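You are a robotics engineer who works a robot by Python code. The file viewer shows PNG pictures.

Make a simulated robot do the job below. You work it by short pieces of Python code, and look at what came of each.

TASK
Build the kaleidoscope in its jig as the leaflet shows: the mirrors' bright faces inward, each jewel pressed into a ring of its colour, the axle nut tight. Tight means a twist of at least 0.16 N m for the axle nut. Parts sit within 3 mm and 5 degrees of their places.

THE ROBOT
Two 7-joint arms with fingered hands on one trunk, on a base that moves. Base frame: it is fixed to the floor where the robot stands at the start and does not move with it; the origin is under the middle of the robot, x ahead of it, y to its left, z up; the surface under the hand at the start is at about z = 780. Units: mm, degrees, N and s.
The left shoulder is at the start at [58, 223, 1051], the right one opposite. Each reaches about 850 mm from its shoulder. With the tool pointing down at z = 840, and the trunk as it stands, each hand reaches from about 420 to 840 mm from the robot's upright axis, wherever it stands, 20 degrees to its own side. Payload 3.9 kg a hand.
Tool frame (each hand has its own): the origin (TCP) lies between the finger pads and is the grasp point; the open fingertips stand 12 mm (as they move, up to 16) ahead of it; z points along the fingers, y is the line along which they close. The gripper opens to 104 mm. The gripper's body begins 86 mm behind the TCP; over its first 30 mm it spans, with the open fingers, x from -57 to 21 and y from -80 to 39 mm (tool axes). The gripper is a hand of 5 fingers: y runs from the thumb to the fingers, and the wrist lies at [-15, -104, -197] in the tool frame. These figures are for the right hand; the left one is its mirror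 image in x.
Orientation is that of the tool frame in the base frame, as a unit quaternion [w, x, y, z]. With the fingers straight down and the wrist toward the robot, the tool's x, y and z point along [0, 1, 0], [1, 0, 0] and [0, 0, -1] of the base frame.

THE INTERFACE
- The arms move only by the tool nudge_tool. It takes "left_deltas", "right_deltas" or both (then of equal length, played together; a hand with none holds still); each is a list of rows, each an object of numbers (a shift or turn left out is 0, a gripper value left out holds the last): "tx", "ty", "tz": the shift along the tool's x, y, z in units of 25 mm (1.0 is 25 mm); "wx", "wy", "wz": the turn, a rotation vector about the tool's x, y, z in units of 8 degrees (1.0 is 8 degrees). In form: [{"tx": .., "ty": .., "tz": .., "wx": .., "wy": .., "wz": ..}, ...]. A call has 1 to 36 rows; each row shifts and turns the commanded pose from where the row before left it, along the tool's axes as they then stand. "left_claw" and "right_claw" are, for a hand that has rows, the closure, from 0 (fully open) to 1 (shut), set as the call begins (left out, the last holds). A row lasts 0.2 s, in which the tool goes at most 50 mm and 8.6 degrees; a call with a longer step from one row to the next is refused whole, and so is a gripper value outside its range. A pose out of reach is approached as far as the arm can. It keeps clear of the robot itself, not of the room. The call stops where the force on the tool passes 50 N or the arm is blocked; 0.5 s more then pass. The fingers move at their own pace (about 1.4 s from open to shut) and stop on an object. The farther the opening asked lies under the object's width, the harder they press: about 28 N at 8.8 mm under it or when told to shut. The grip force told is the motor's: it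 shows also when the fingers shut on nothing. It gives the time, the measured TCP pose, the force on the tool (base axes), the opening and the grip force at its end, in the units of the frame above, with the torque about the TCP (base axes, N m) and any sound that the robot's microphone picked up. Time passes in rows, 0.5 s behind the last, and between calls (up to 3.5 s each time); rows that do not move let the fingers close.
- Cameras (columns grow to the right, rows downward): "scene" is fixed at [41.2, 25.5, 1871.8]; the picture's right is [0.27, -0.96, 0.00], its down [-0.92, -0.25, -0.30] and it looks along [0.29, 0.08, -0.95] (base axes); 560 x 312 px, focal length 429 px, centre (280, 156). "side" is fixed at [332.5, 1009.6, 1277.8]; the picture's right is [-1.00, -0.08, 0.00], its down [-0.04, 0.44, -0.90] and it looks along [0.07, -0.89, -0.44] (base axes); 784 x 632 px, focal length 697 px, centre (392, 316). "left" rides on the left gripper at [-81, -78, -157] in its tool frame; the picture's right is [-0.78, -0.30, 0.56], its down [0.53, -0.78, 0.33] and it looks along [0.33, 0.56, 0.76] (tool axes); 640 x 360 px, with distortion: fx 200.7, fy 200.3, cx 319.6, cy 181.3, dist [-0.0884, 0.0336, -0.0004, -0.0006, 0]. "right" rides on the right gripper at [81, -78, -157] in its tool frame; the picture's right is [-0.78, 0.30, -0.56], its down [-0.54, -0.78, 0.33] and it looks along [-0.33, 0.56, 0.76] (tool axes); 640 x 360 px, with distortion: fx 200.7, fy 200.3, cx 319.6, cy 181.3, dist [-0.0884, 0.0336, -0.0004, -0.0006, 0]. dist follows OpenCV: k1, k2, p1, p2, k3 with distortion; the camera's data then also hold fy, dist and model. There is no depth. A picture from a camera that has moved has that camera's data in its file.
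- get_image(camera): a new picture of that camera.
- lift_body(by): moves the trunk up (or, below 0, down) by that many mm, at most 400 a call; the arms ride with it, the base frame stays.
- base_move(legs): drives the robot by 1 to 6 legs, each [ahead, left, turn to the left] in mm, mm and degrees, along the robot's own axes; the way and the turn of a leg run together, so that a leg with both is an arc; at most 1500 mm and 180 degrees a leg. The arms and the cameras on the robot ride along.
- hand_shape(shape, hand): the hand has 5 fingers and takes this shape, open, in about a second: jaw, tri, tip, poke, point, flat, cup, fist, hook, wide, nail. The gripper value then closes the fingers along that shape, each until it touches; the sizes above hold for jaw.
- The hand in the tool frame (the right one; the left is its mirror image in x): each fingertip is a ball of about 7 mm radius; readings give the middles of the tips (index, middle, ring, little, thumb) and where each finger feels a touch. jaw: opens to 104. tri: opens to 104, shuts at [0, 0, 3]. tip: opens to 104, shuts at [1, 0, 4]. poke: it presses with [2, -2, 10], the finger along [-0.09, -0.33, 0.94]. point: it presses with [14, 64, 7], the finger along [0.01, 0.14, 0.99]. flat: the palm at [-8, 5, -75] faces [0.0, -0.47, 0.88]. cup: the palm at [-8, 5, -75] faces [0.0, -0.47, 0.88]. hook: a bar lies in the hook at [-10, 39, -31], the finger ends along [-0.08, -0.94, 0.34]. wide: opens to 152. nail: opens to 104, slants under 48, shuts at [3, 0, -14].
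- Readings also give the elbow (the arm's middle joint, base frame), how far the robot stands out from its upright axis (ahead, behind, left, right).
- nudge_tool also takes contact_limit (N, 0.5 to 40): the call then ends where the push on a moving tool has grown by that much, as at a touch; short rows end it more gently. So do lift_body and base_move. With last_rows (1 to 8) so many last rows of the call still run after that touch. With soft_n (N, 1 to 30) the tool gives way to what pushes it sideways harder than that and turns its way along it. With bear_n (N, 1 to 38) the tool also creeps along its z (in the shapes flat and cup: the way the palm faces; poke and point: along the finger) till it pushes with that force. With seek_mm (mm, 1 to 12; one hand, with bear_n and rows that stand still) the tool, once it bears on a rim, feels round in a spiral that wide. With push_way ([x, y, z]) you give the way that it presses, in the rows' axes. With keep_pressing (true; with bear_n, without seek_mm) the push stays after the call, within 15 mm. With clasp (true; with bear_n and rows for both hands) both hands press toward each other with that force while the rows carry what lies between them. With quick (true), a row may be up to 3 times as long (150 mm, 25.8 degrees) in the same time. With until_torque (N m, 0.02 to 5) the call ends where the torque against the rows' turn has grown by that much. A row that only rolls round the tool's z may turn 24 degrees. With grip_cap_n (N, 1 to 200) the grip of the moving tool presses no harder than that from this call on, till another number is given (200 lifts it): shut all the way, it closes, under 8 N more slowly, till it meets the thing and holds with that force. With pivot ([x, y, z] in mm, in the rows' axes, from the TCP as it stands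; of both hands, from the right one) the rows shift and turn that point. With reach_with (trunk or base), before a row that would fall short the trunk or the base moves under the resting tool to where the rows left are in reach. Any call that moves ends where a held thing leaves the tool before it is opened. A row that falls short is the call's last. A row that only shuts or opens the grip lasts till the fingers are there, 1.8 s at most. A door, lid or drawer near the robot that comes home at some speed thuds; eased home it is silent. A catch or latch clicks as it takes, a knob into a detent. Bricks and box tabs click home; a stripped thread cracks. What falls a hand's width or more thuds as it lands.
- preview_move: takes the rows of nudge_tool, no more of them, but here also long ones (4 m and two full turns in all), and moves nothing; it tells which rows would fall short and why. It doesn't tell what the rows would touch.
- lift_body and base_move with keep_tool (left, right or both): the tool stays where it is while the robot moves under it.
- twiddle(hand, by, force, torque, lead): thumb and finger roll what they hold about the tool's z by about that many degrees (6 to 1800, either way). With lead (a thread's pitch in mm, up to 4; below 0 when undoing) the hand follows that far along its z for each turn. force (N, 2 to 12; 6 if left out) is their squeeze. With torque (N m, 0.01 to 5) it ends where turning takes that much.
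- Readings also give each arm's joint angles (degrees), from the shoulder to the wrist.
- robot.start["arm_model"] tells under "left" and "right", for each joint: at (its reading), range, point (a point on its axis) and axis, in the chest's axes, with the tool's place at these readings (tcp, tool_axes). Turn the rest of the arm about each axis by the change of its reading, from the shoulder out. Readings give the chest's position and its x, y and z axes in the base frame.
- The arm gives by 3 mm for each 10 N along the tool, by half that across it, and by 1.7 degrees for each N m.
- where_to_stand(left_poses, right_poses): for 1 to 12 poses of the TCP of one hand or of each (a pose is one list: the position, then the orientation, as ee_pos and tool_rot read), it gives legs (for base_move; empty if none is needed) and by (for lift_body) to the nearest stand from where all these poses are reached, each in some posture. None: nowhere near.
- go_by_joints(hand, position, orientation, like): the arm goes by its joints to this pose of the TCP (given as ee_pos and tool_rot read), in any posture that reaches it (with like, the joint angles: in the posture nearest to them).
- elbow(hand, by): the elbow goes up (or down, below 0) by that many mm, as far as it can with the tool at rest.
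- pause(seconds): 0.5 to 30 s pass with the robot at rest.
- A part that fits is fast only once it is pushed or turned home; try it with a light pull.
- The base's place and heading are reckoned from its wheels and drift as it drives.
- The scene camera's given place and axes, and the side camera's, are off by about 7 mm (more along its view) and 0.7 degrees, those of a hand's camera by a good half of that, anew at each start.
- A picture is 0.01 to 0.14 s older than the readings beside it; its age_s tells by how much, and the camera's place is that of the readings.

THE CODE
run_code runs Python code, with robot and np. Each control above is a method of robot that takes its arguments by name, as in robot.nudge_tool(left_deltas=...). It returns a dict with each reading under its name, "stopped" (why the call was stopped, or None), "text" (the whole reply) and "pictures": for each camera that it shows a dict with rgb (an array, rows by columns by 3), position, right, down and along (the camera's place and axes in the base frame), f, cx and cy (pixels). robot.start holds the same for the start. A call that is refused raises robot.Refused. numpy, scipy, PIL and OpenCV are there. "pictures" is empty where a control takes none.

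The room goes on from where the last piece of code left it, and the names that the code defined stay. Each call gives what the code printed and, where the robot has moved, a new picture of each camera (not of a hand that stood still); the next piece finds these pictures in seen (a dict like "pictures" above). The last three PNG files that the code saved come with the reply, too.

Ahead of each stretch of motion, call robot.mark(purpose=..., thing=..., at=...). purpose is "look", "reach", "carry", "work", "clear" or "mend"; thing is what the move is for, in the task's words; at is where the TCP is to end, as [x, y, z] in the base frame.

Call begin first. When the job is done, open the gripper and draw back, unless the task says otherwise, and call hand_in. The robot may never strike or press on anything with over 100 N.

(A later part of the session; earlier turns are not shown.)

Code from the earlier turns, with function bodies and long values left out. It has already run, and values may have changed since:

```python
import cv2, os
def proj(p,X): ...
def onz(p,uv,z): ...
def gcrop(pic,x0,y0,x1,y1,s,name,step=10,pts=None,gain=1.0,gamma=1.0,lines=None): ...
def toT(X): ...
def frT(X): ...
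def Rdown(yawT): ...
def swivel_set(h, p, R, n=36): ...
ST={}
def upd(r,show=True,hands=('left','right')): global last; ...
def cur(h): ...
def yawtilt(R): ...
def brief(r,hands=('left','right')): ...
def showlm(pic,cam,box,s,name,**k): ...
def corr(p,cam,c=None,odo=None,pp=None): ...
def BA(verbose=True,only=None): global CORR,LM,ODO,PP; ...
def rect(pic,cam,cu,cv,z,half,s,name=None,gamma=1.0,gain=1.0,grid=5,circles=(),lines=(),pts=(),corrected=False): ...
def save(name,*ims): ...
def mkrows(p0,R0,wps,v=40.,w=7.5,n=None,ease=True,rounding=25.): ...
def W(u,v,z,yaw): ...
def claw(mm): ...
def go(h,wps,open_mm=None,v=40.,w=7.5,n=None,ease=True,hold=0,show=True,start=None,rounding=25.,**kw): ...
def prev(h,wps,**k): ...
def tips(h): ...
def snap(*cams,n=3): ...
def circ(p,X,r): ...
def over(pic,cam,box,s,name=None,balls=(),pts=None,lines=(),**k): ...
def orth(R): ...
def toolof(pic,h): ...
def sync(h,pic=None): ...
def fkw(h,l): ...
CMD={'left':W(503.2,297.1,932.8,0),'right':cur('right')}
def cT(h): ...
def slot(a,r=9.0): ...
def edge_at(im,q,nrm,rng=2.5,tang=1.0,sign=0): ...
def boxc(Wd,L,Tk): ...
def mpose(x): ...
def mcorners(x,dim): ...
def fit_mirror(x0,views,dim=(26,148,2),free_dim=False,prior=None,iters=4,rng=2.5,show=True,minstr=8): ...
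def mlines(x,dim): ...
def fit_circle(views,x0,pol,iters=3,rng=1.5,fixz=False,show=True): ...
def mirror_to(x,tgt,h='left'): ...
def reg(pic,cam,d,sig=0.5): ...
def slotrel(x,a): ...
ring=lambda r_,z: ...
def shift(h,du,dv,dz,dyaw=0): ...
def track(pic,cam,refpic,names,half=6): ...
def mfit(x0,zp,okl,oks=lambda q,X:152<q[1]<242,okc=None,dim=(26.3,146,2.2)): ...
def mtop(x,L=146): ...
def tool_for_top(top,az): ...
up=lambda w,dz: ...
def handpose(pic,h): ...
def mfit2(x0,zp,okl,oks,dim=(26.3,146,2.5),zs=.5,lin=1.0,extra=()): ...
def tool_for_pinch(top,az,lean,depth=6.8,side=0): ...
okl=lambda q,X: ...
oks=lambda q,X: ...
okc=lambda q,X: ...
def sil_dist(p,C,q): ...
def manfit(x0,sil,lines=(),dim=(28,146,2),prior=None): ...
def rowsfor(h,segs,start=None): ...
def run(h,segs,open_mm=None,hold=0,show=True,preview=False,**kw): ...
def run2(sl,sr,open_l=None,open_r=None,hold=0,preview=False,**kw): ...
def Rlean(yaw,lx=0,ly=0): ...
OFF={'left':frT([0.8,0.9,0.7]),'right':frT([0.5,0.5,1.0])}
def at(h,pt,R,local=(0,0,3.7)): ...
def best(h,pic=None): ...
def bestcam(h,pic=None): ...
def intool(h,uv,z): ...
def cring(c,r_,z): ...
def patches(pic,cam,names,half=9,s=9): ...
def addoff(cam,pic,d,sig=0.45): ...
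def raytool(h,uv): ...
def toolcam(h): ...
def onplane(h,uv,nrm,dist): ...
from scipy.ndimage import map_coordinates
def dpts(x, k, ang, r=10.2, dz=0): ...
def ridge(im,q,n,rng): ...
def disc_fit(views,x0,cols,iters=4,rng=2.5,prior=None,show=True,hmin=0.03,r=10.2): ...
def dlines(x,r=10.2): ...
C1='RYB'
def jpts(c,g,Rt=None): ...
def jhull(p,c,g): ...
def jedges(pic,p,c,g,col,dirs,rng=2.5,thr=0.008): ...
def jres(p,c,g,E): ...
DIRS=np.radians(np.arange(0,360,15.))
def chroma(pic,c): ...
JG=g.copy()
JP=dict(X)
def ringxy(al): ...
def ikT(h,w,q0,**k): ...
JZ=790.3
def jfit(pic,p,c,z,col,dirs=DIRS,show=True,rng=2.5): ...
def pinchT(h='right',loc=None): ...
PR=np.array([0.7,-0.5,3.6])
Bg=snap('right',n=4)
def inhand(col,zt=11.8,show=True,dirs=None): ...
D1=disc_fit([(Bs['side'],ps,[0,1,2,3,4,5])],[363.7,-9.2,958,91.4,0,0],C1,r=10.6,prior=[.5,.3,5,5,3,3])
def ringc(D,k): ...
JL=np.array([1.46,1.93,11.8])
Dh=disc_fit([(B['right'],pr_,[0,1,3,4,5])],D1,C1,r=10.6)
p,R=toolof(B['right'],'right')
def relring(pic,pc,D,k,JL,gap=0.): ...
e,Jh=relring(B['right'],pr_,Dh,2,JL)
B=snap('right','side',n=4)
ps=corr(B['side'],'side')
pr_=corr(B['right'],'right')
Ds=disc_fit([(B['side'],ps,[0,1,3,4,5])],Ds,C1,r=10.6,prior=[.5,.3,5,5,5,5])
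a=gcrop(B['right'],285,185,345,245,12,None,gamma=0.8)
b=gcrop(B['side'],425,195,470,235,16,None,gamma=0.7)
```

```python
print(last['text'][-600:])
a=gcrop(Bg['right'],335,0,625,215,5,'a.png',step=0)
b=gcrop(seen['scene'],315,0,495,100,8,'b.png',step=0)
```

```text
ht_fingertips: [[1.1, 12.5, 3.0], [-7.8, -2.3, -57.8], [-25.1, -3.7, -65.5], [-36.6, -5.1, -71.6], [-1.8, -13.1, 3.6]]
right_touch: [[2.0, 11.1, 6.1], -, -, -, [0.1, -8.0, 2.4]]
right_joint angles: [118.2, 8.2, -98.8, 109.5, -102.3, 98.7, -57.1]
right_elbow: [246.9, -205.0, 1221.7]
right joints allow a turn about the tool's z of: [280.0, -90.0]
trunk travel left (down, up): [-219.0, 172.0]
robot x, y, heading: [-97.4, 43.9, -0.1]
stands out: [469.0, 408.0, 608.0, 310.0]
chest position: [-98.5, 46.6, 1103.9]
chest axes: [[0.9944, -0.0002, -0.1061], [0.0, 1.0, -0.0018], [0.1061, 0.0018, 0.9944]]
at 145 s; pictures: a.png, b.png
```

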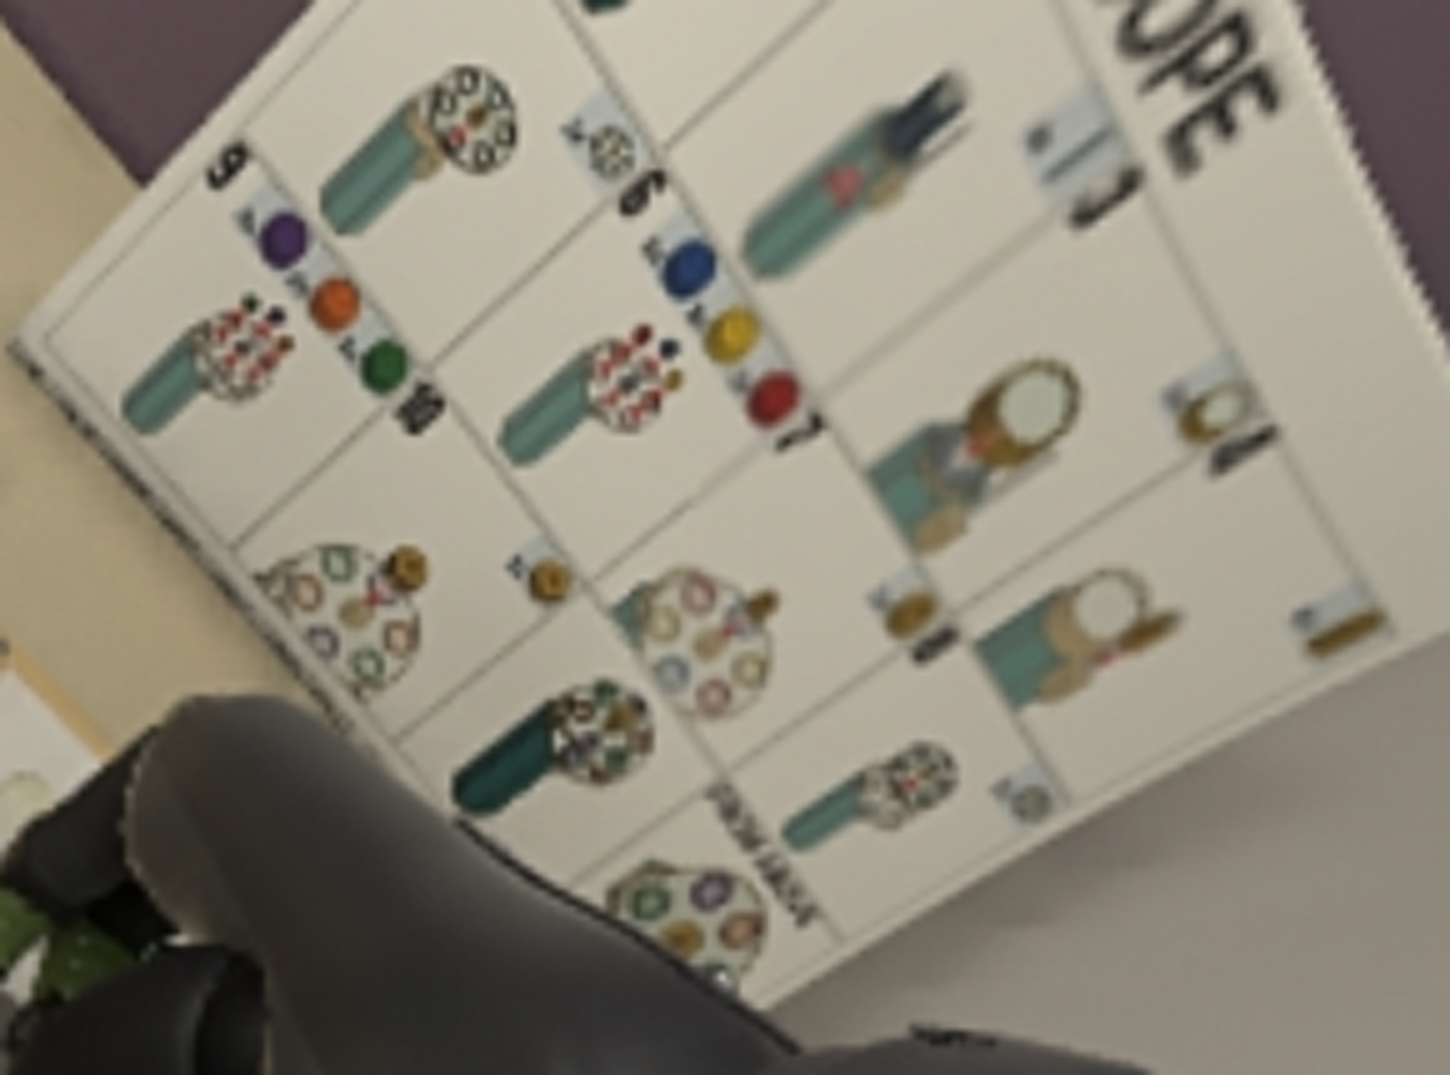

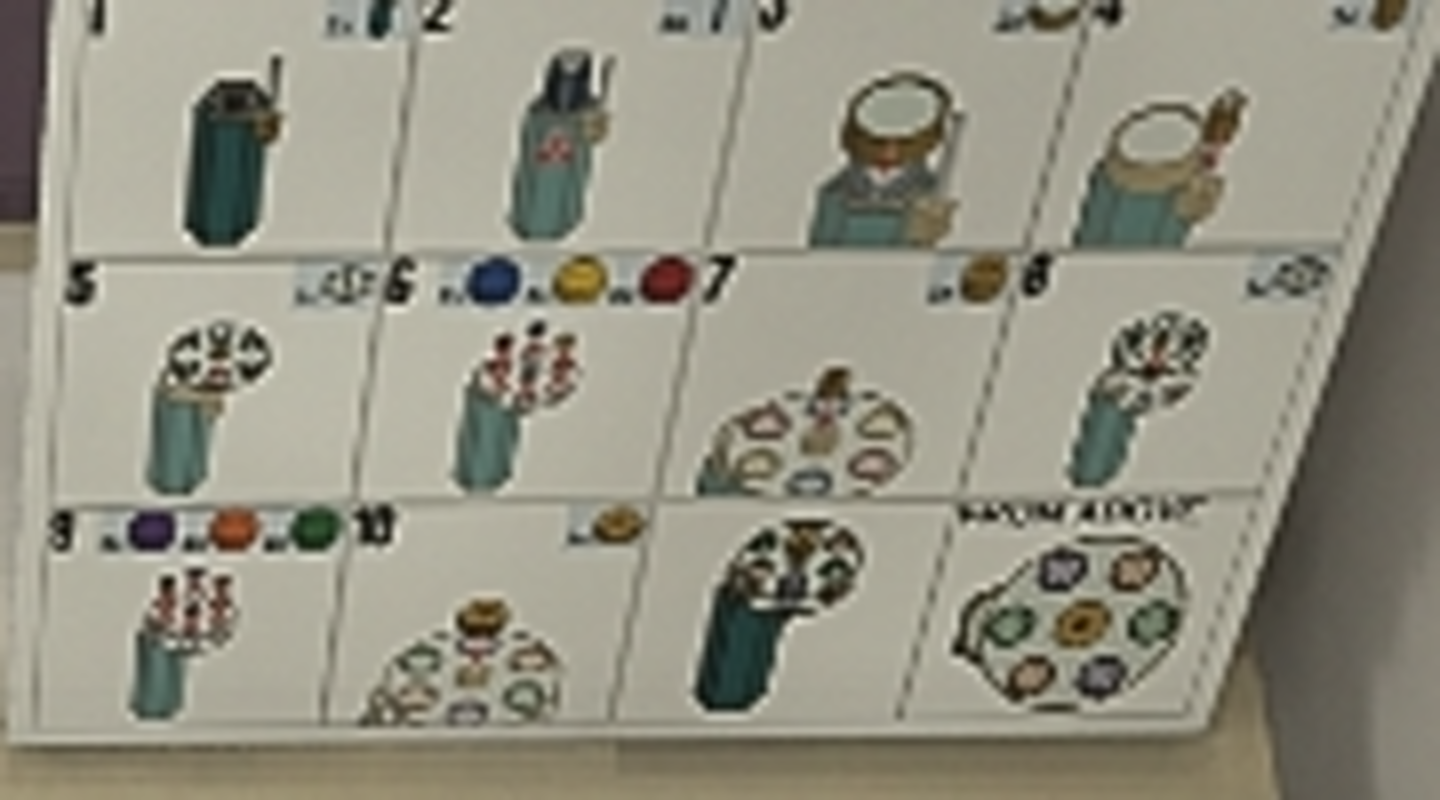

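```python
robot.mark(purpose='work',thing='blue jewel',at=list(CMD['right'][0]+[0,0,14]))
r=run('right',[([shift('right',0,0,3)],dict(n=2,ease=False)),([shift('right',0,0,19)],dict(n=3))],open_mm=22)
print(ST['right_fingertips'],ST['chest position'])
B=snap('right','side',n=4); ps=corr(B['side'],'side'); pr_=corr(B['right'],'right')
Ds=disc_fit([(B['side'],ps,[0,1,3,4,5])],Ds,C1,r=10.6,prior=[.5,.3,5,5,5,5]); print(ringc(Ds,2))
Dh=disc_fit([(B['right'],pr_,[0,1,3,4,5])],Ds,C1,r=10.6); print(ringc(Dh,2))
a=gcrop(B['right'],280,185,340,245,12,None,gamma=0.8)
b=gcrop(B['side'],425,195,470,235,16,None,gamma=0.7)
save('a.png',a,b)
```

```text
t 146.6 stopped: None
  right T [332.94 -27.39 981.2 ] yaw -39.9 tilt [-0.01 -0.36] F [-0.59 -0.25  0.  ] M [0.0, 0.02, -0.02] open 24.4 grip 0.1
     q [119.5, 8.5, -97.3, 108.9, -100.4, 99.6, -58.5] elbowT [ 177. -265. 1229.]
  > right joints allow a turn about the tool's z of: [280.0, -90.0]
   err T [-1.01 -0.65 -2.8 ] rot [ 0.22 -0.13  0.1 ] rows 5
[[1.2, 18.3, 3.5], [-8.5, -3.7, -48.7], [-24.4, -6.8, -55.3], [-36.0, -9.6, -61.6], [-0.3, -18.9, 2.7]] [-97.3, 45.4, 1103.6]
disc [363.47  -9.32 958.03  89.96   0.25  -0.45] [(0, 18), (1, 18), (3, 13), (4, 16), (5, 18)] rms 0.29244426478514385
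[333.02 -26.88 957.71]
disc [367.32  -9.62 958.15  89.77  -0.38  -0.3 ] [(0, 24), (1, 23), (3, 24), (4, 24), (5, 24)] rms 0.22030858299423112
[336.81 -27.07 958.11]
at 147 s; pictures: scene, right, side, a.png
```

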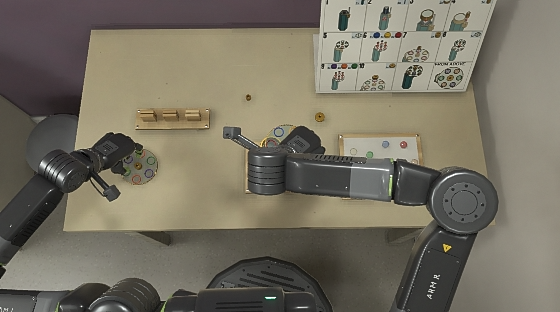

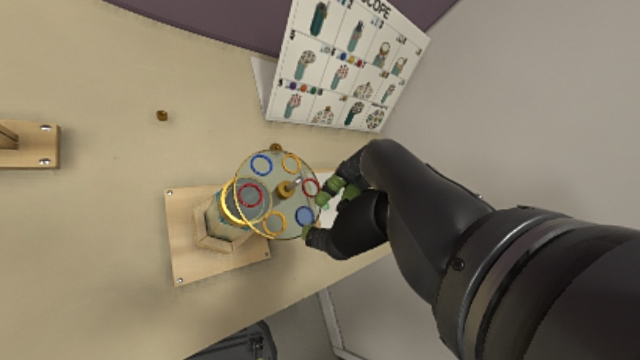

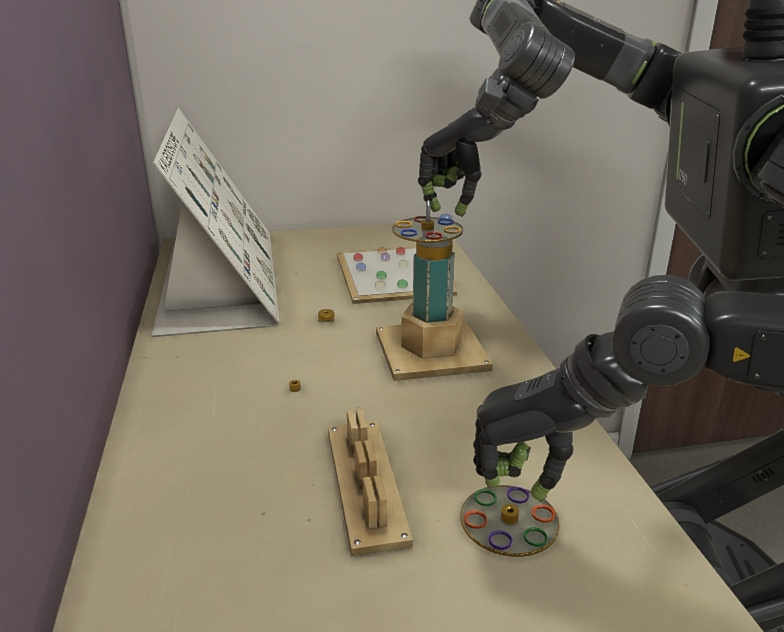

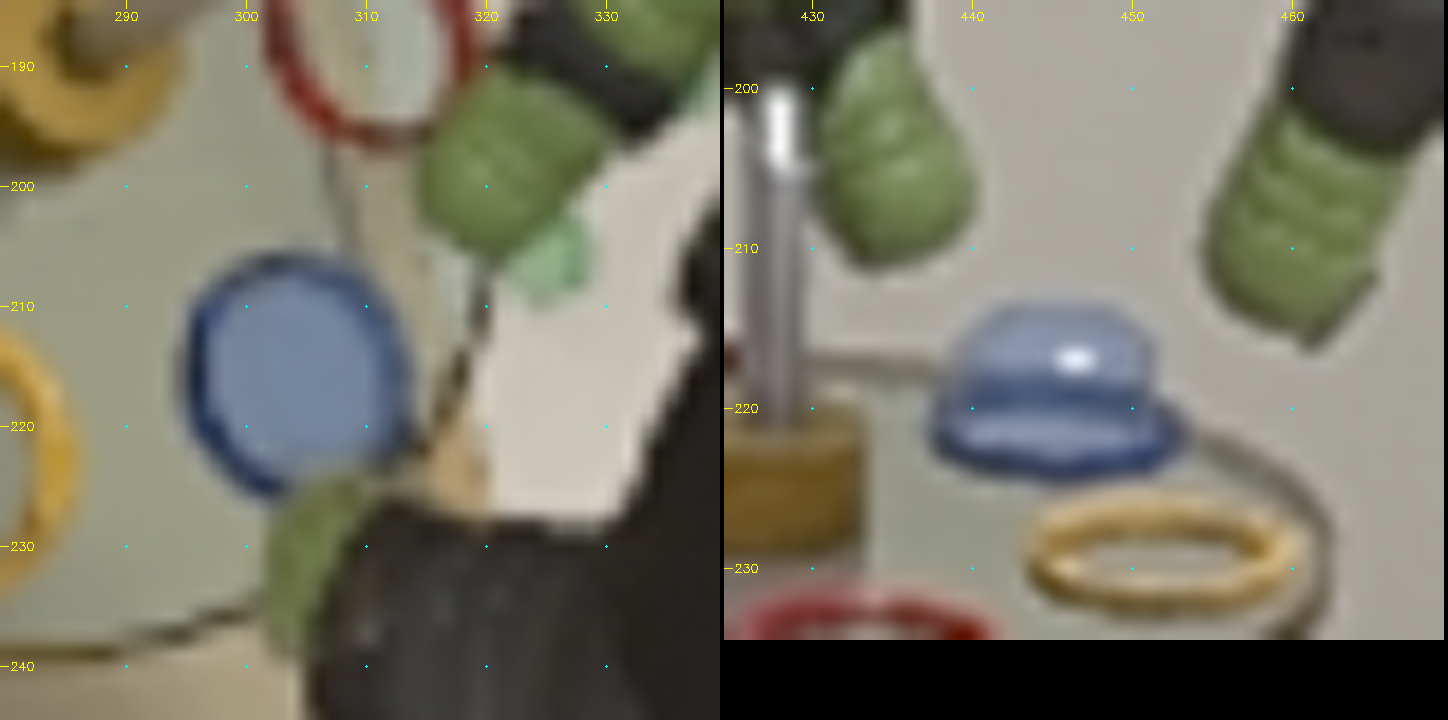

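```python
def resync(h):
    p,R=cur(h); CMD[h]=(p-OFF[h],CMD[h][1])
resync('right'); CMD['right']=(CMD['right'][0],Rdown(-40))
p,R=toolof(B['right'],'right'); e=ringc(Dh,2)-toT(p+R@np.array([0.8,0,11.5])); print(e)
robot.mark(purpose='work',thing='blue jewel',at=list(CMD['right'][0]-[0,0,7]))
r=run('right',[([shift('right',e[0],e[1],0)],dict(n=2,ease=False))],hold=7,open_mm=0,grip_cap_n=12,bear_n=12)
print(ST['right_fingertips'],ST['chest position'])
B=snap('right','side',n=4); ps=corr(B['side'],'side'); pr_=corr(B['right'],'right')
Ds=disc_fit([(B['side'],ps,[0,1,3,4,5])],Ds,C1,r=10.6,prior=[.5,.3,5,5,5,5]); print(ringc(Ds,2))
a=gcrop(B['right'],280,185,340,245,12,None,gamma=0.8)
b=gcrop(B['side'],425,195,470,235,16,None,gamma=0.7)
save('a.png',a,b)
```

```text
[  3.06  -0.62 -11.64]
t 148.9 stopped: None
  right T [335.14 -26.55 975.3 ] yaw -39.8 tilt [ 0.07 -0.22] F [-1.96  0.02 10.6 ] M [-0.01, 0.06, -0.02] open 0.1 grip 4.9
     q [118.7, 8.3, -98.0, 108.7, -101.5, 98.9, -58.3] elbowT [ 181. -264. 1224.]
  > left_mean force: [0.02, 0.06, 0.12]
  > right_mean force: [-0.59, 0.11, 4.32]
  > right_touch: [-, -, -, -, [-0.3, -3.5, 9.5]]
  > right joints allow a turn about the tool's z of: [280.0, -90.0]
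  > heard: snap
   err T [-0.36  1.96 -4.9 ] rot [-0.19 -0.12 -0.21] rows 9
[[0.9, 7.3, 4.5], [-9.4, -3.5, -52.5], [-25.1, -6.2, -59.2], [-36.1, -8.4, -64.2], [-0.9, -3.5, 2.8]] [-99.8, 46.6, 1103.5]
disc [362.71  -9.32 958.6   90.     3.39  -6.06] [(0, 17), (1, 16), (3, 10), (4, 13), (5, 15)] rms 0.36769918531772017
[332.5  -26.77 954.35]
at 149 s; pictures: scene, right, side, a.png
```

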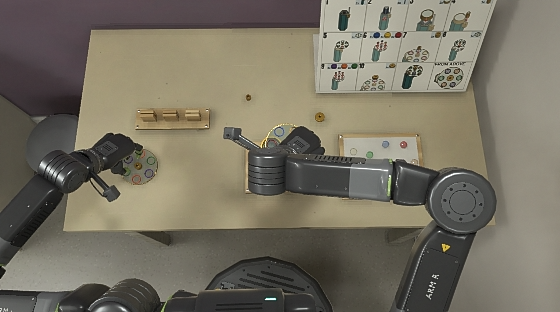

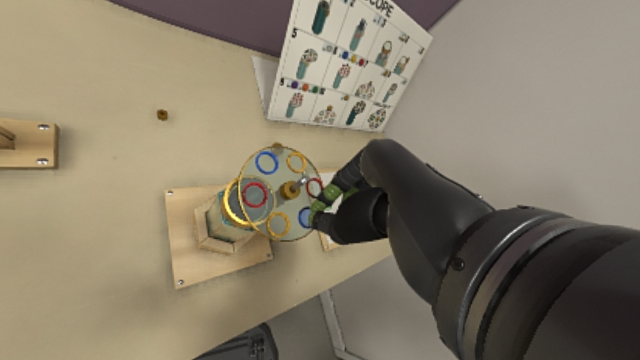

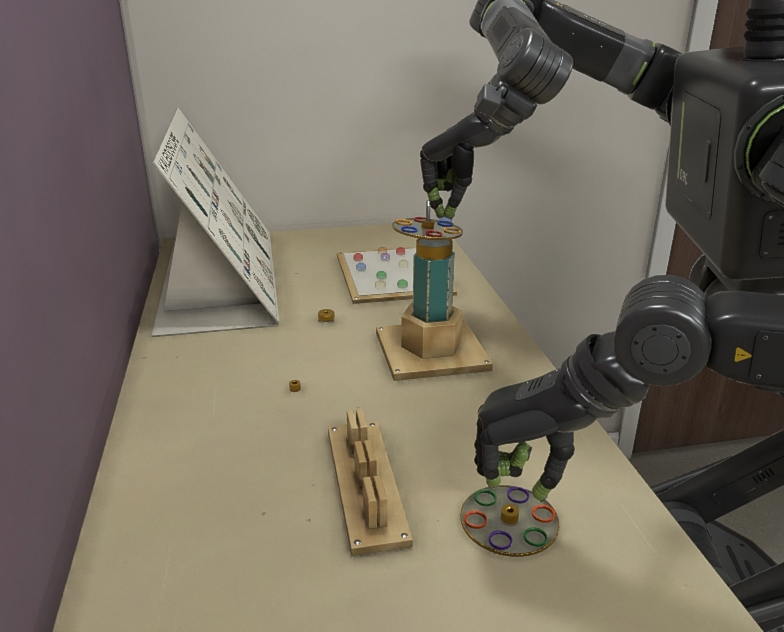

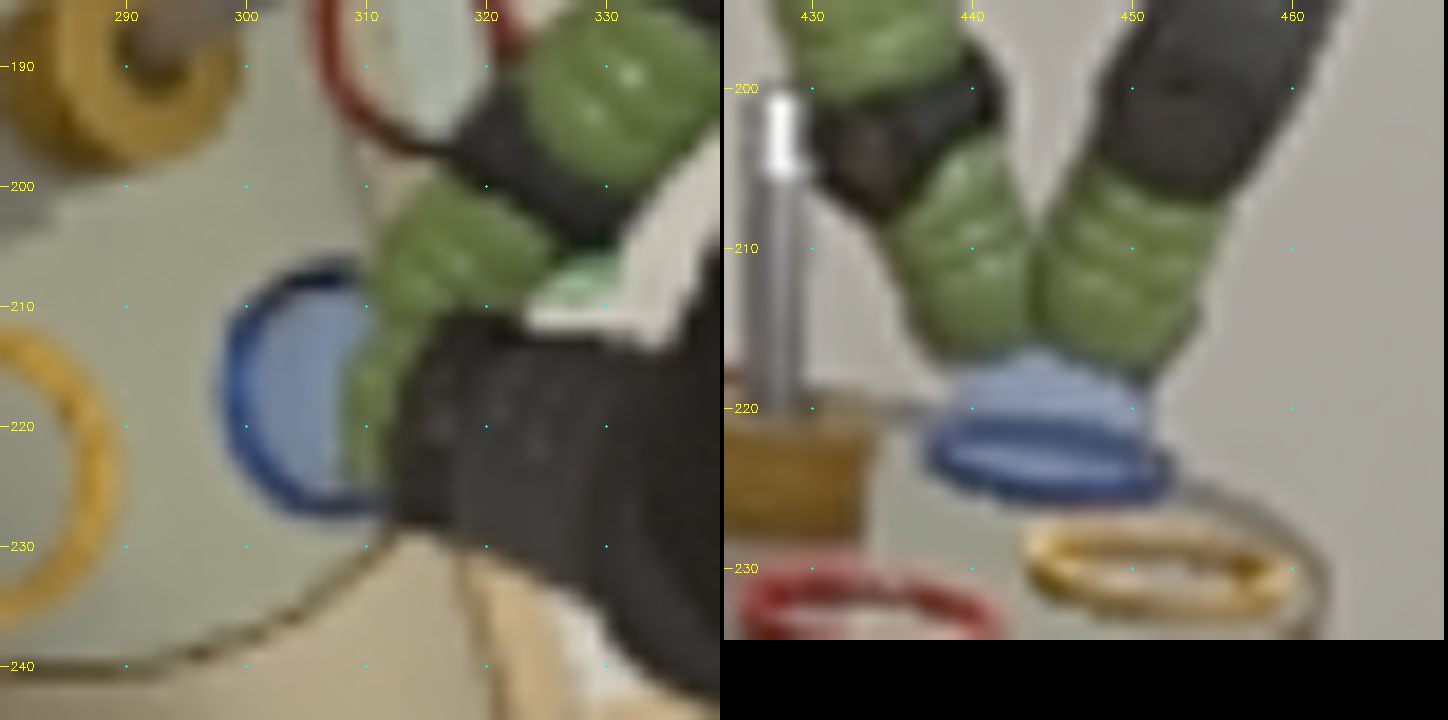

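```python
NAME={'B':'blue jewel','Y':'yellow jewel','R':'red jewel','P':'purple jewel','O':'orange jewel','G':'green jewel'}
def sideD(D,cols,ks,show=True):
    ps=corr(B['side'],'side'); return disc_fit([(B['side'],ps,ks)],[363.5,-9.3,D[2],D[3],0,0],cols,r=10.6,prior=[.5,.3,3,9,5,5],show=show)
def jreach(jn,yaw,rise=34,via=None,lean=0,preview=False,z=817.5,om=28):
    global B,JN,JYAW
    JN=jn; c=CMD['right']; cu=toT(c[0]); y0=yawtilt(c[1])[0]; t=JP[jn]+JCOR
    g=at('right',[*t,z],Rlean(yaw,lean),local=PR)
    if via is None: via=[W(cu[0]+.3*(t[0]-cu[0]),min(cu[1]-70,-115),cu[2]+rise-5,Rlean(y0+.5*(yaw-y0),lean*.5))]
    segs=[([up(c,rise)]+via+[up(g,48),g],dict(v=38,w=7,rounding=40))]
    if preview: return run('right',segs,preview=True)
    robot.mark(purpose='reach',thing=NAME[jn[0]],at=list(g[0]))
    run('right',segs,open_mm=om)
    jlook()
def jlook(col=None,dirs=DIRS):
    global B,CJ,EJ
    B=snap('right','side',n=4); pc=bestcam('right'); tp=tips('right')
    CJ=jfit(B['right'],pc,JP[JN]+JCOR,JZ,col or JN[0],dirs=dirs,rng=3.5); P=pinchT(); EJ=CJ-P[:2]; print('pinch',P,'corr',EJ,'chest',ST['chest position'])
    a=gcrop(B['right'],270,175,350,255,8,None,lines=[jhull(pc,[*CJ,JZ],JG),circ(pc,tp[0],6.3),circ(pc,tp[4],7.7)],gamma=0.9,step=0)
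    b=gcrop(B['side'],385,190,475,270,8,None,gamma=0.7)
    save('a.png',a,b)
JCOR=np.array([1.0,0.])
CMD['right']=(CMD['right'][0]-[0,0,3]-OFF['right'],Rdown(-40))
jreach('Y1',15,preview=True)
jreach('Y1',15)
D1=sideD(D1,C1,[0,1,3,4,5])
```

```text
12 every row is in reach
t 151.7 stopped: None
  right T [ 403.87 -192.67  818.9 ] yaw 15.3 tilt [ 0.08 -0.57] F [-0.23 -0.46 -0.6 ] M [-0.01, -0.03, 0.02] open 26.0 grip 0.2
     q [97.8, 42.9, -106.3, 103.4, -118.3, 44.9, -136.7] elbowT [  87. -426. 1098.]
  > right joints allow a turn about the tool's z of: [330.0, -10.0]
   err T [ 1.97 -1.67 -1.2 ] rot [ 0.07 -0.57 -0.31] rows 12
jewel [ 402.64 -189.44] 21 rms 0.19 bias 0.08
pinch [ 403.23 -191.85  816.31] corr [-0.6   2.42] chest [-96.1, 45.4, 1099.7]
disc [363.91  -9.38 958.01  89.14   0.27  -0.06] [(0, 21), (1, 19), (3, 13), (4, 15), (5, 20)] rms 0.398307334992814
at 152 s; pictures: scene, right, side, a.png
```

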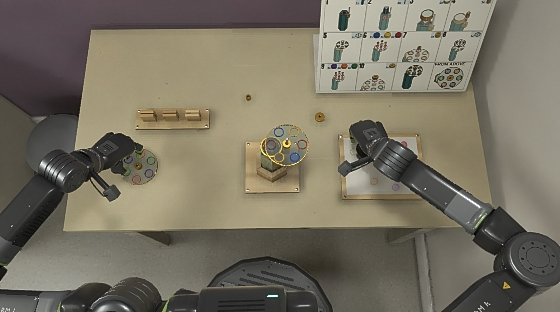

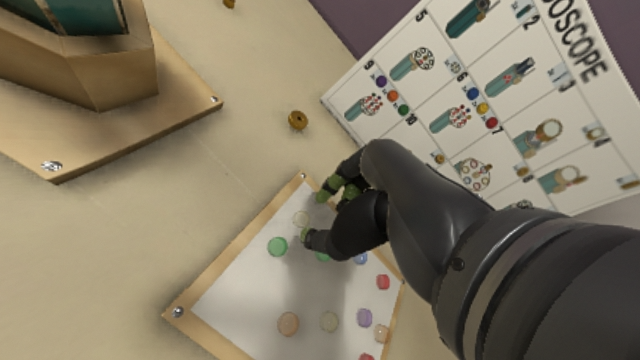

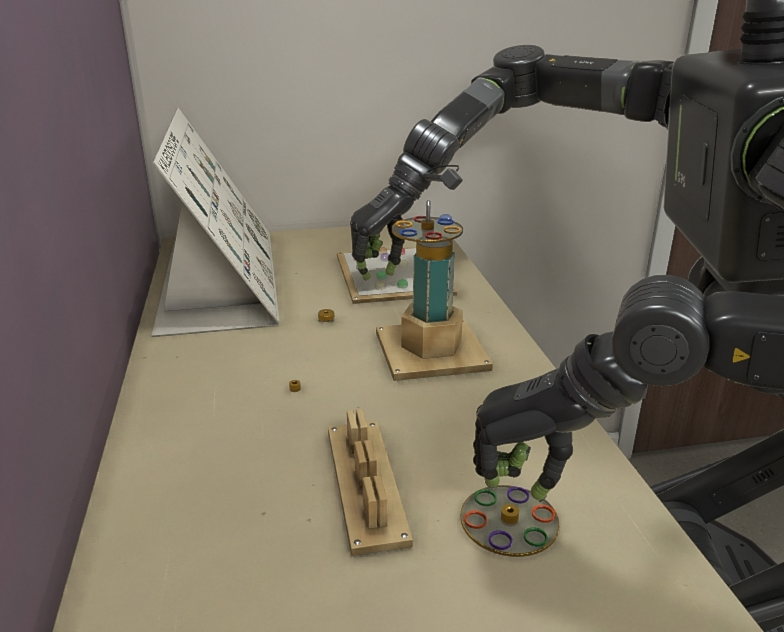

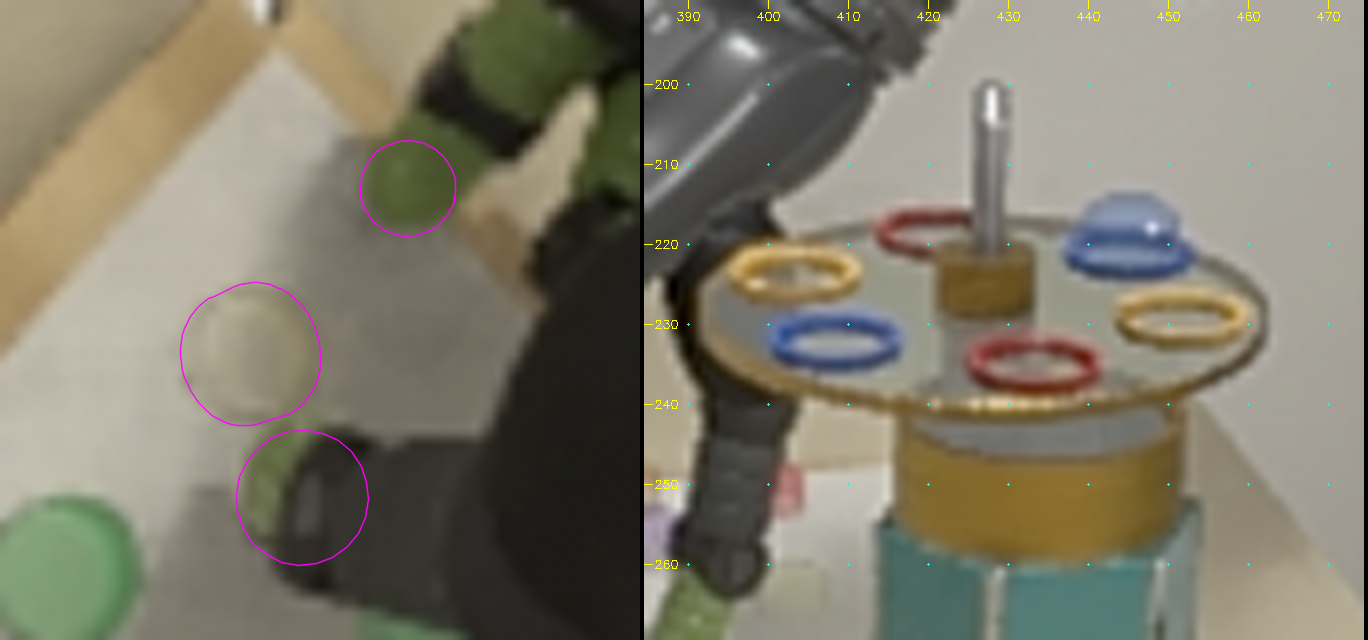

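```python
Bs=snap('side',n=10); ps=corr(Bs['side'],'side'); rc=ringc(D1,2); print(rc)
L=[jhull(ps,rc+[0,0,dz],JG) for dz in(-1.5,)]+[proj(ps,dpts(D1,2,np.radians(np.arange(0,361,10.)),11.5,dz)) for dz in(-1.5,1.5)]
a=gcrop(Bs['side'],430,205,460,232,24,None,gamma=0.8,lines=L,step=5)
b=gcrop(Bs['side'],430,205,460,232,24,None,gamma=0.8,step=5)
save('a.png',a,b)
```

```text
[333.21 -26.5  957.9 ]
at 152 s; pictures: a.png
```

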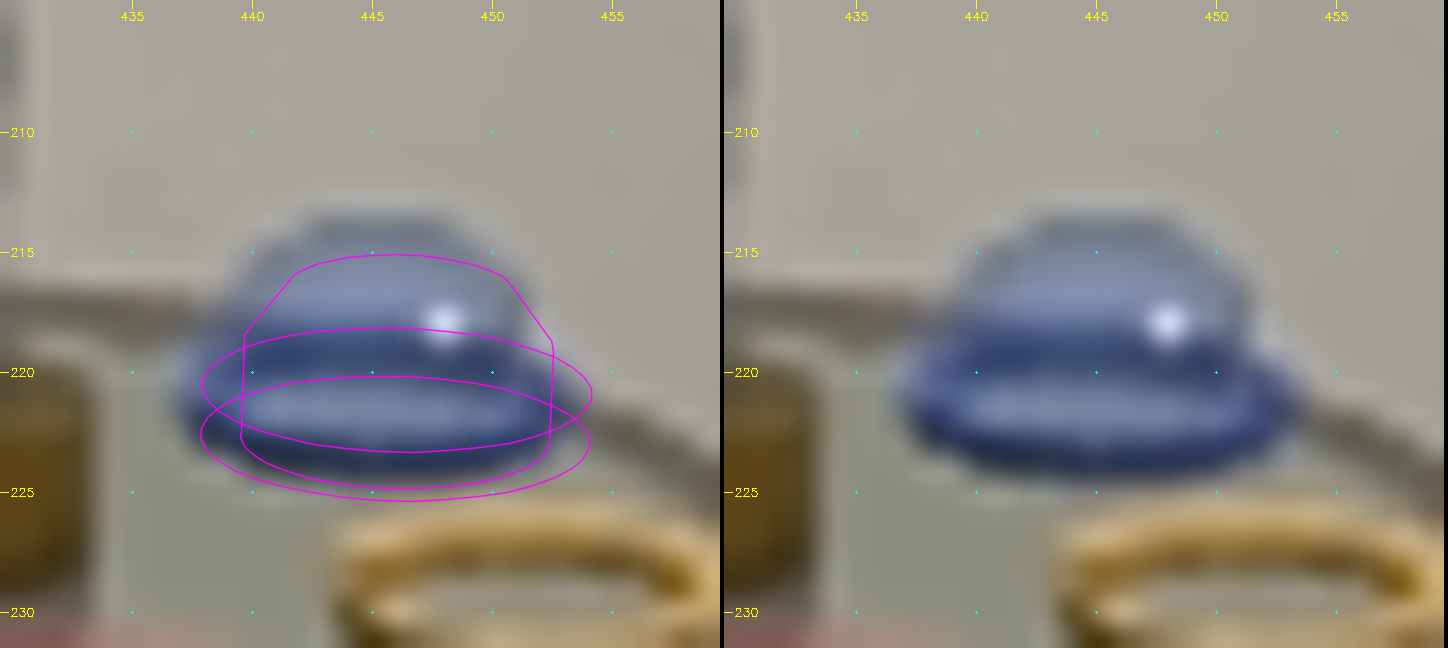

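```python
JG=np.array([9.05,6.5,6.6,9.9])
def jpick(raise_=2.5,cap=12,e=None):
    global B,JL,Bg
    e=EJ if e is None else e; z=pinchT()[2]; d=z-798.7
    r=run('right',[([shift('right',e[0],e[1],-(d-9)),shift('right',e[0],e[1],-(d-3.5))],dict(n=3,ease=False)),([shift('right',e[0],e[1],-(d+5))],dict(n=7,ease=False))],contact_limit=1.5)
    if r['stopped'] is None: print('NO TOUCH'); return
    r=run('right',[([shift('right',0,0,raise_)],dict(n=1))],hold=2,open_mm=0,grip_cap_n=cap)
    print(ST['right_fingertips'])
    B=snap('right',n=4); Bg=B; p,R=best('right'); zt=toT(p)[2]-JZ
    JL=inhand(JN[0],zt); print('JL',JL)
    pc=bestcam('right'); tp=tips('right')
    gcrop(B['right'],280,180,350,250,9,'a.png',lines=[jhull(pc,toT(p+R@JL),JG)],gamma=0.9,step=0)
jpick()
```

```text
t 153.9 stopped: stopped in row 8 (right hand): the force on the tool changed by as much as was asked; the commanded pose now lies on the row's line, as far along as the tool got
  right T [ 401.78 -189.7   801.8 ] yaw 15.2 tilt [ 0.08 -0.57] F [-0.05 -0.19 -0.5 ] M [0.01, 0.01, 0.01] open 26.1 grip 0.1
     q [95.7, 42.4, -106.5, 103.0, -121.3, 44.1, -134.9] elbowT [  89. -423. 1085.]
  > right joints allow a turn about the tool's z of: [330.0, -10.0]
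  > stopped in row 8 (right hand): the force on the tool changed by as much as was asked; the commanded pose now lies on the row's line, as far along as the tool got
   err T [ 0.48 -1.13  4.31] rot [ 0.07 -0.57 -0.21] rows 10
t 155.0 stopped: None
  right T [ 401.98 -190.48  805.4 ] yaw 15.2 tilt [ 0.24 -0.57] F [ 0.23 -0.68  1.5 ] M [0.0, 0.01, 0.01] open 12.7 grip 5.0
     q [95.9, 42.4, -106.5, 103.0, -120.9, 44.2, -135.2] elbowT [  87. -424. 1088.]
  > left_mean force: [-0.12, -0.09, -0.26]
  > right_mean force: [-0.06, 0.5, 0.58]
  > right_touch: [[1.4, 9.7, 6.8], -, -, -, [-0.1, -7.8, 7.2]]
  > right joints allow a turn about the tool's z of: [330.0, -10.0]
   err T [ 0.68 -1.91  1.1 ] rot [-0.09 -0.61 -0.21] rows 3
[[1.5, 13.0, 3.9], [-9.6, -4.1, -49.7], [-23.9, -7.2, -57.5], [-36.1, -7.9, -63.1], [0.7, -13.0, 2.7]]
jewel [ 403.58 -189.49] 14 rms 0.35 bias 0.18
JL [ 0.33  2.12 14.86]
at 155 s; pictures: scene, right, side, a.png
```

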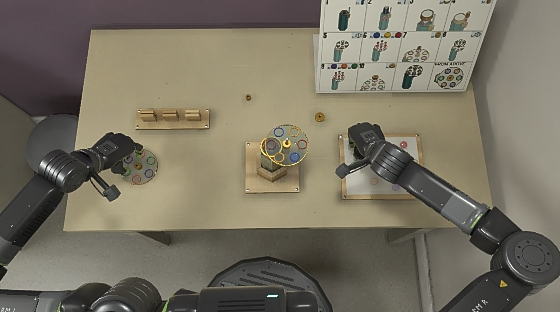

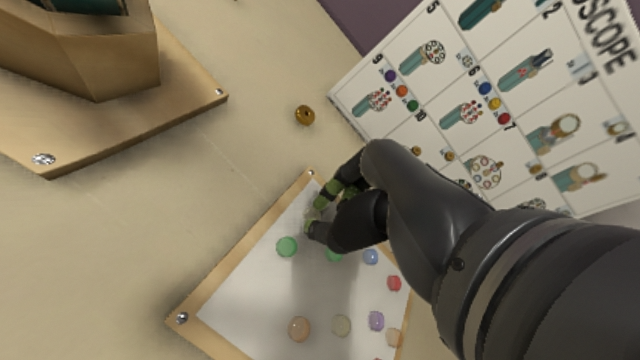

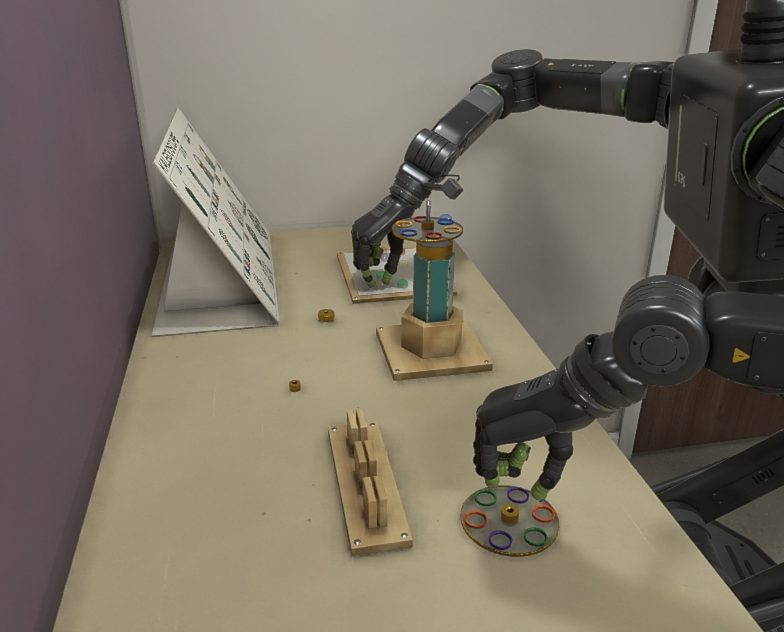

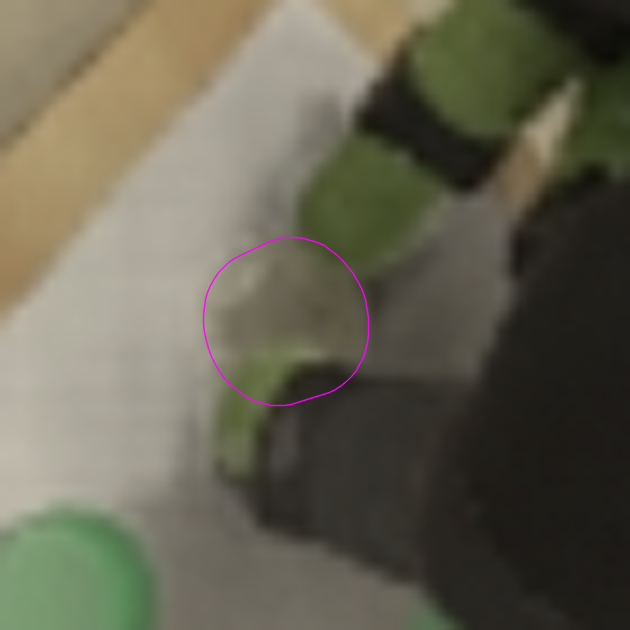

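```python
robot.mark(purpose='mend',thing='yellow jewel',at=list(CMD['right'][0]-[0,0,3]))
run('right',[([shift('right',0,0,0)],dict(n=1)),([shift('right',0.3,0.3,-2.9)],dict(n=1))],open_mm=22)
def jshut(dz=0,cap=10):
    global B,JL,Bg
    r=run('right',[([shift('right',0,0,dz)],dict(n=1))],hold=2,open_mm=0,grip_cap_n=cap)
    print(ST['right_fingertips'])
    B=snap('right',n=4); Bg=B; p,R=best('right'); zt=toT(p)[2]-JZ
    JL=inhand(JN[0],zt); print('JL',JL)
    pc=bestcam('right'); tp=tips('right')
    gcrop(B['right'],280,180,350,250,9,'a.png',lines=[jhull(pc,toT(p+R@JL),JG)],gamma=0.9,step=0)
jshut()
```

```text
t 156.7 stopped: None
  right T [ 403.71 -190.24  801.9 ] yaw 15.2 tilt [ 0.24 -0.57] F [-0.53 -0.79  0.4 ] M [0.02, -0.01, 0.0] open 21.0 grip 0.0
     q [95.6, 42.3, -106.5, 102.7, -121.2, 44.0, -135.2] elbowT [  88. -423. 1086.]
  > right_touch: [[3.2, 18.9, 12.0], -, -, -, -]
  > right joints allow a turn about the tool's z of: [330.0, -10.0]
   err T [ 2.11 -1.96  0.5 ] rot [-0.09 -0.61 -0.21] rows 2
t 157.8 stopped: None
  right T [ 403.39 -190.25  801.6 ] yaw 15.2 tilt [ 0.24 -0.57] F [-0.38 -0.62  1.1 ] M [0.01, -0.01, -0.03] open 15.0 grip 9.7
     q [95.5, 42.4, -106.5, 102.8, -121.3, 44.0, -135.1] elbowT [  88. -423. 1086.]
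  > left_mean force: [0.02, -0.17, -0.26]
  > right_mean force: [0.02, 0.07, 1.04]
  > right_touch: [[0.9, 9.3, 4.7], -, -, -, [0.0, -8.6, 3.9]]
  > right joints allow a turn about the tool's z of: [330.0, -10.0]
   err T [ 1.8  -1.97  0.2 ] rot [-0.09 -0.61 -0.21] rows 3
[[1.4, 13.8, 3.3], [-7.4, -3.2, -50.1], [-25.2, -7.2, -59.1], [-36.0, -8.4, -64.8], [-0.4, -14.1, 2.4]]
jewel [ 404.   -188.97] 15 rms 0.31 bias 0.13
JL [ 0.6   1.44 11.79]
at 158 s; pictures: scene, right, side, a.png
```

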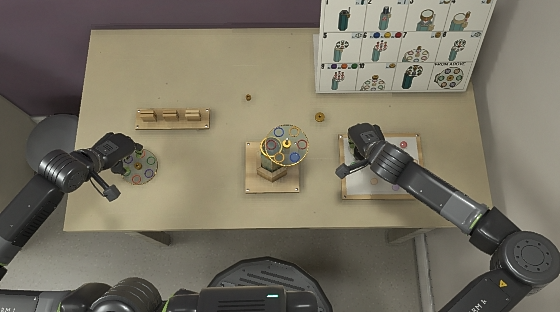

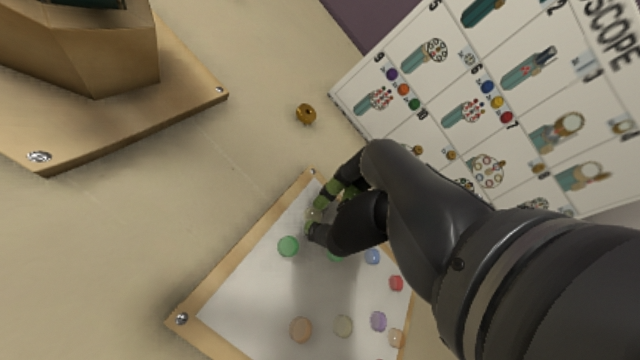

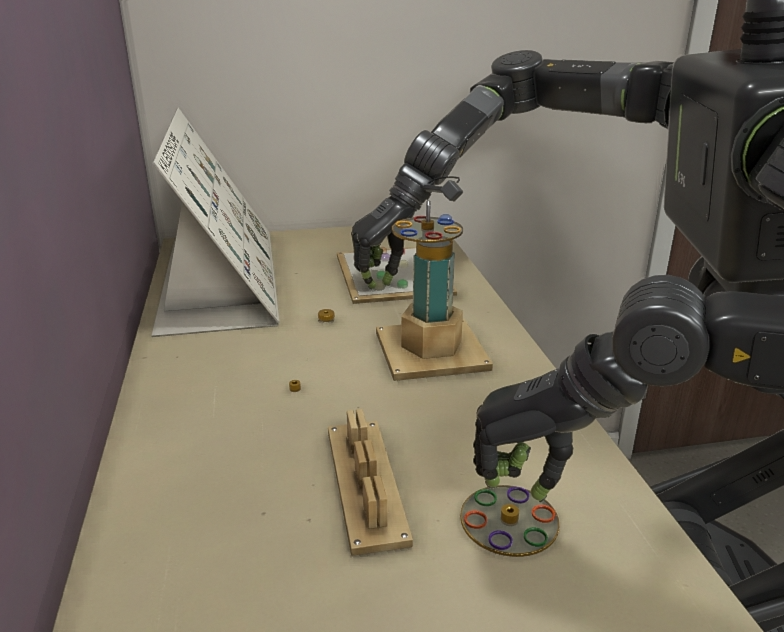

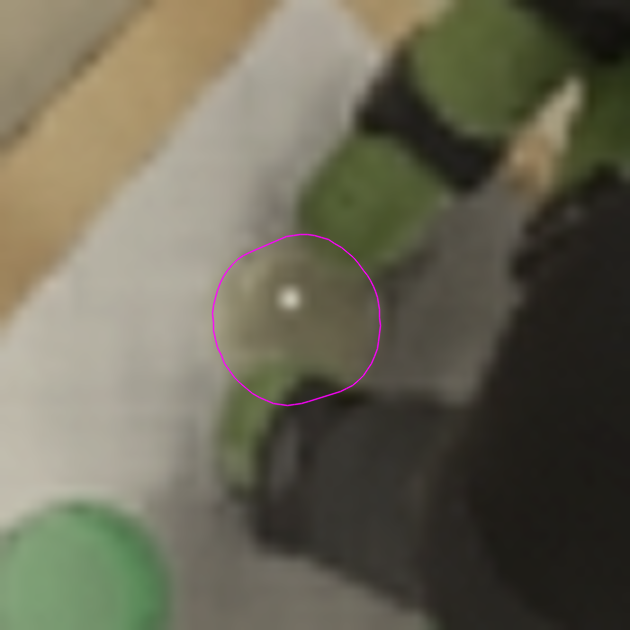

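```python
def jcarry(k,yaw,lean=0,preview=False,hov=10.,via=None):
    global RK,RYAW
    RK=k; RYAW=(yaw,lean); D,cols=DISC(); assert cols[k%3]==JN[0]
    q=ringc(D,k); c=CMD['right']; cu=toT(c[0]); y0=yawtilt(c[1])[0]; l0=JLEAN
    g=at('right',[q[0],q[1],q[2]+hov],Rlean(yaw,lean),local=JL); zt=toT(g[0])[2]
    Rm=lambda f:Rlean(y0+f*(yaw-y0),l0+f*(lean-l0))
    if via is None: via=[W(cu[0]+.2*(q[0]-cu[0]),cu[1]+.2*(-110-cu[1]),905,Rm(.25)),W(q[0]+.15*(cu[0]-q[0]),min(q[1]-65,-100),zt+30,Rm(.8)),up(g,22)]
    segs=[([up(c,9)],dict(n=1)),([up(c,30)]+via+[g],dict(v=32,w=6,rounding=45))]
    if preview: return run('right',segs,preview=True)
    robot.mark(purpose='carry',thing=NAME[JN[0]],at=list(g[0]-[0,0,hov+2]))
    r=run('right',segs); print(ST['right_fingertips'],ST['chest position'])
    rlook()
def rlook(ks=None,sks=None):
    global B,ER,Dh,GAP
    D,cols=DISC(); B=snap('right','side',n=4); pc=corr(B['right'],'right'); ps=corr(B['side'],'side')
    ks=[k for k in range(6) if k!=RK and k not in FULL] if ks is None else ks
    Dh=hfit(pc,D,cols,ks)
    p,R=toolof(B['right'],'right'); Jh=toT(p+R@JL); ER=ringc(Dh,RK)-Jh; GAP=-ER[2]; print('ring-jewel',ER,' by side model',ringc(D,RK)-Jh)
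    q=proj(pc,frT(Dh[:3]))[0]
    a=gcrop(B['right'],q[0]-70,q[1]-65,q[0]+70,q[1]+65,6,None,lines=[proj(pc,l) for l in dlines(Dh,10.6)]+[jhull(pc,Jh,JG)],gamma=0.8,step=0)
    b=gcrop(B['side'],385,165,475,255,8,None,gamma=0.7)
    save('a.png',a,b)
def hfit(pc,D,cols,ks):
    # coarse search for the shift, then the fine fit
    ang=np.radians(np.arange(0,360,15.)); ims={c:cv2.GaussianBlur(chroma(B['right'],c),(0,0),.7) for c in cols}; bs=None
    for du in np.arange(-6,6.1,1):
        for dv in np.arange(-6,6.1,1):
            x=np.array([D[0]+du,D[1]+dv,D[2],D[3],0,0]); s=0
            for k in ks:
                for r_,w in((10.6,2),(7.5,-1),(13.5,-1)):
                    q=proj(pc,dpts(x,k,ang,r_)); s+=w*map_coordinates(ims[cols[k%3]],[q[:,1],q[:,0]],order=1).mean()
            if bs is None or s>bs[0]: bs=(s,x)
    return disc_fit([(B['right'],pc,ks)],bs[1],cols,r=10.6,prior=[9,9,2,9,.7,.7],rng=2)
DISC=lambda:(D1,C1); FULL={2}; JLEAN=0
jcarry(4,46,preview=True)
```

```text
13 every row is in reach
at 158 s; pictures: scene, side
```

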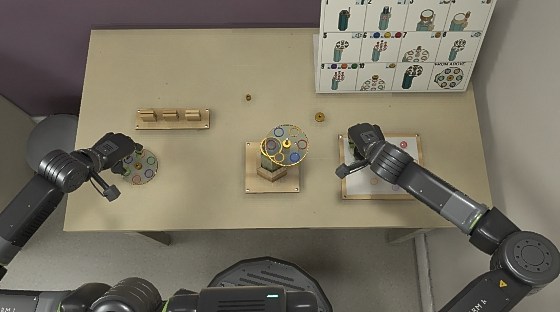

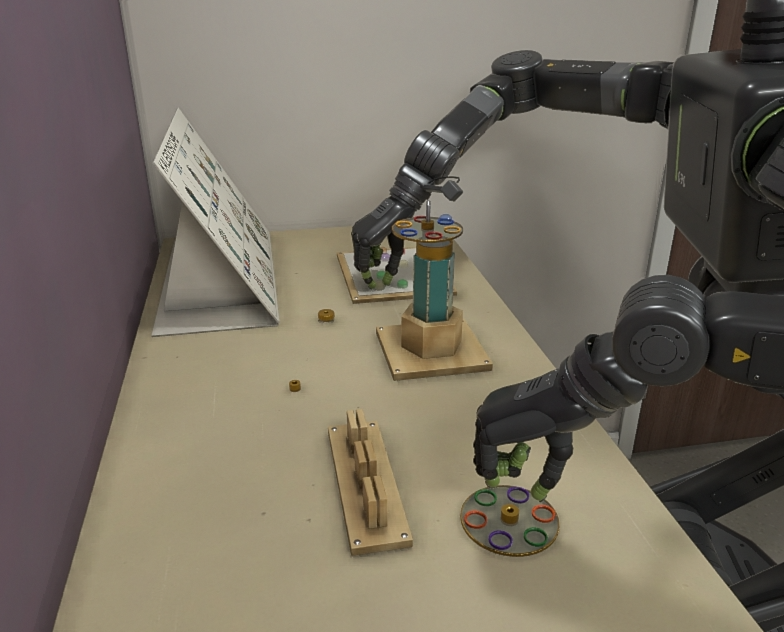

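```python
jcarry(4,46)
```

```text
t 160.9 stopped: None
  right T [393.52 -29.3  976.9 ] yaw 46.3 tilt [-0.3  -0.75] F [ 0.04 -0.22 -0.2 ] M [0.04, -0.01, 0.02] open 13.3 grip 9.9
     q [108.1, 25.6, -94.1, 97.7, -86.2, 54.0, -167.8] elbowT [ 149. -355. 1173.]
  > right_touch: [[1.3, 9.0, 4.1], -, -, -, [-0.2, -8.9, 4.0]]
  > right joints allow a turn about the tool's z of: [170.0, 0.0]
   err T [ 0.5   0.07 -1.85] rot [ 0.75 -0.31 -0.31] rows 13
[[1.4, 13.8, 3.3], [-7.8, -1.9, -59.1], [-25.5, -4.4, -66.3], [-37.1, -4.4, -71.2], [0.4, -14.2, 3.6]] [-100.1, 45.2, 1111.4]
disc [365.48  -8.43 957.29  90.1    0.23  -0.02] [(0, 24), (1, 22), (3, 24), (5, 24)] rms 0.31737865063504683
ring-jewel [ 1.74  2.63 -7.41]  by side model [-0.12  1.16 -6.69]
at 161 s; pictures: scene, right, side, a.png
```

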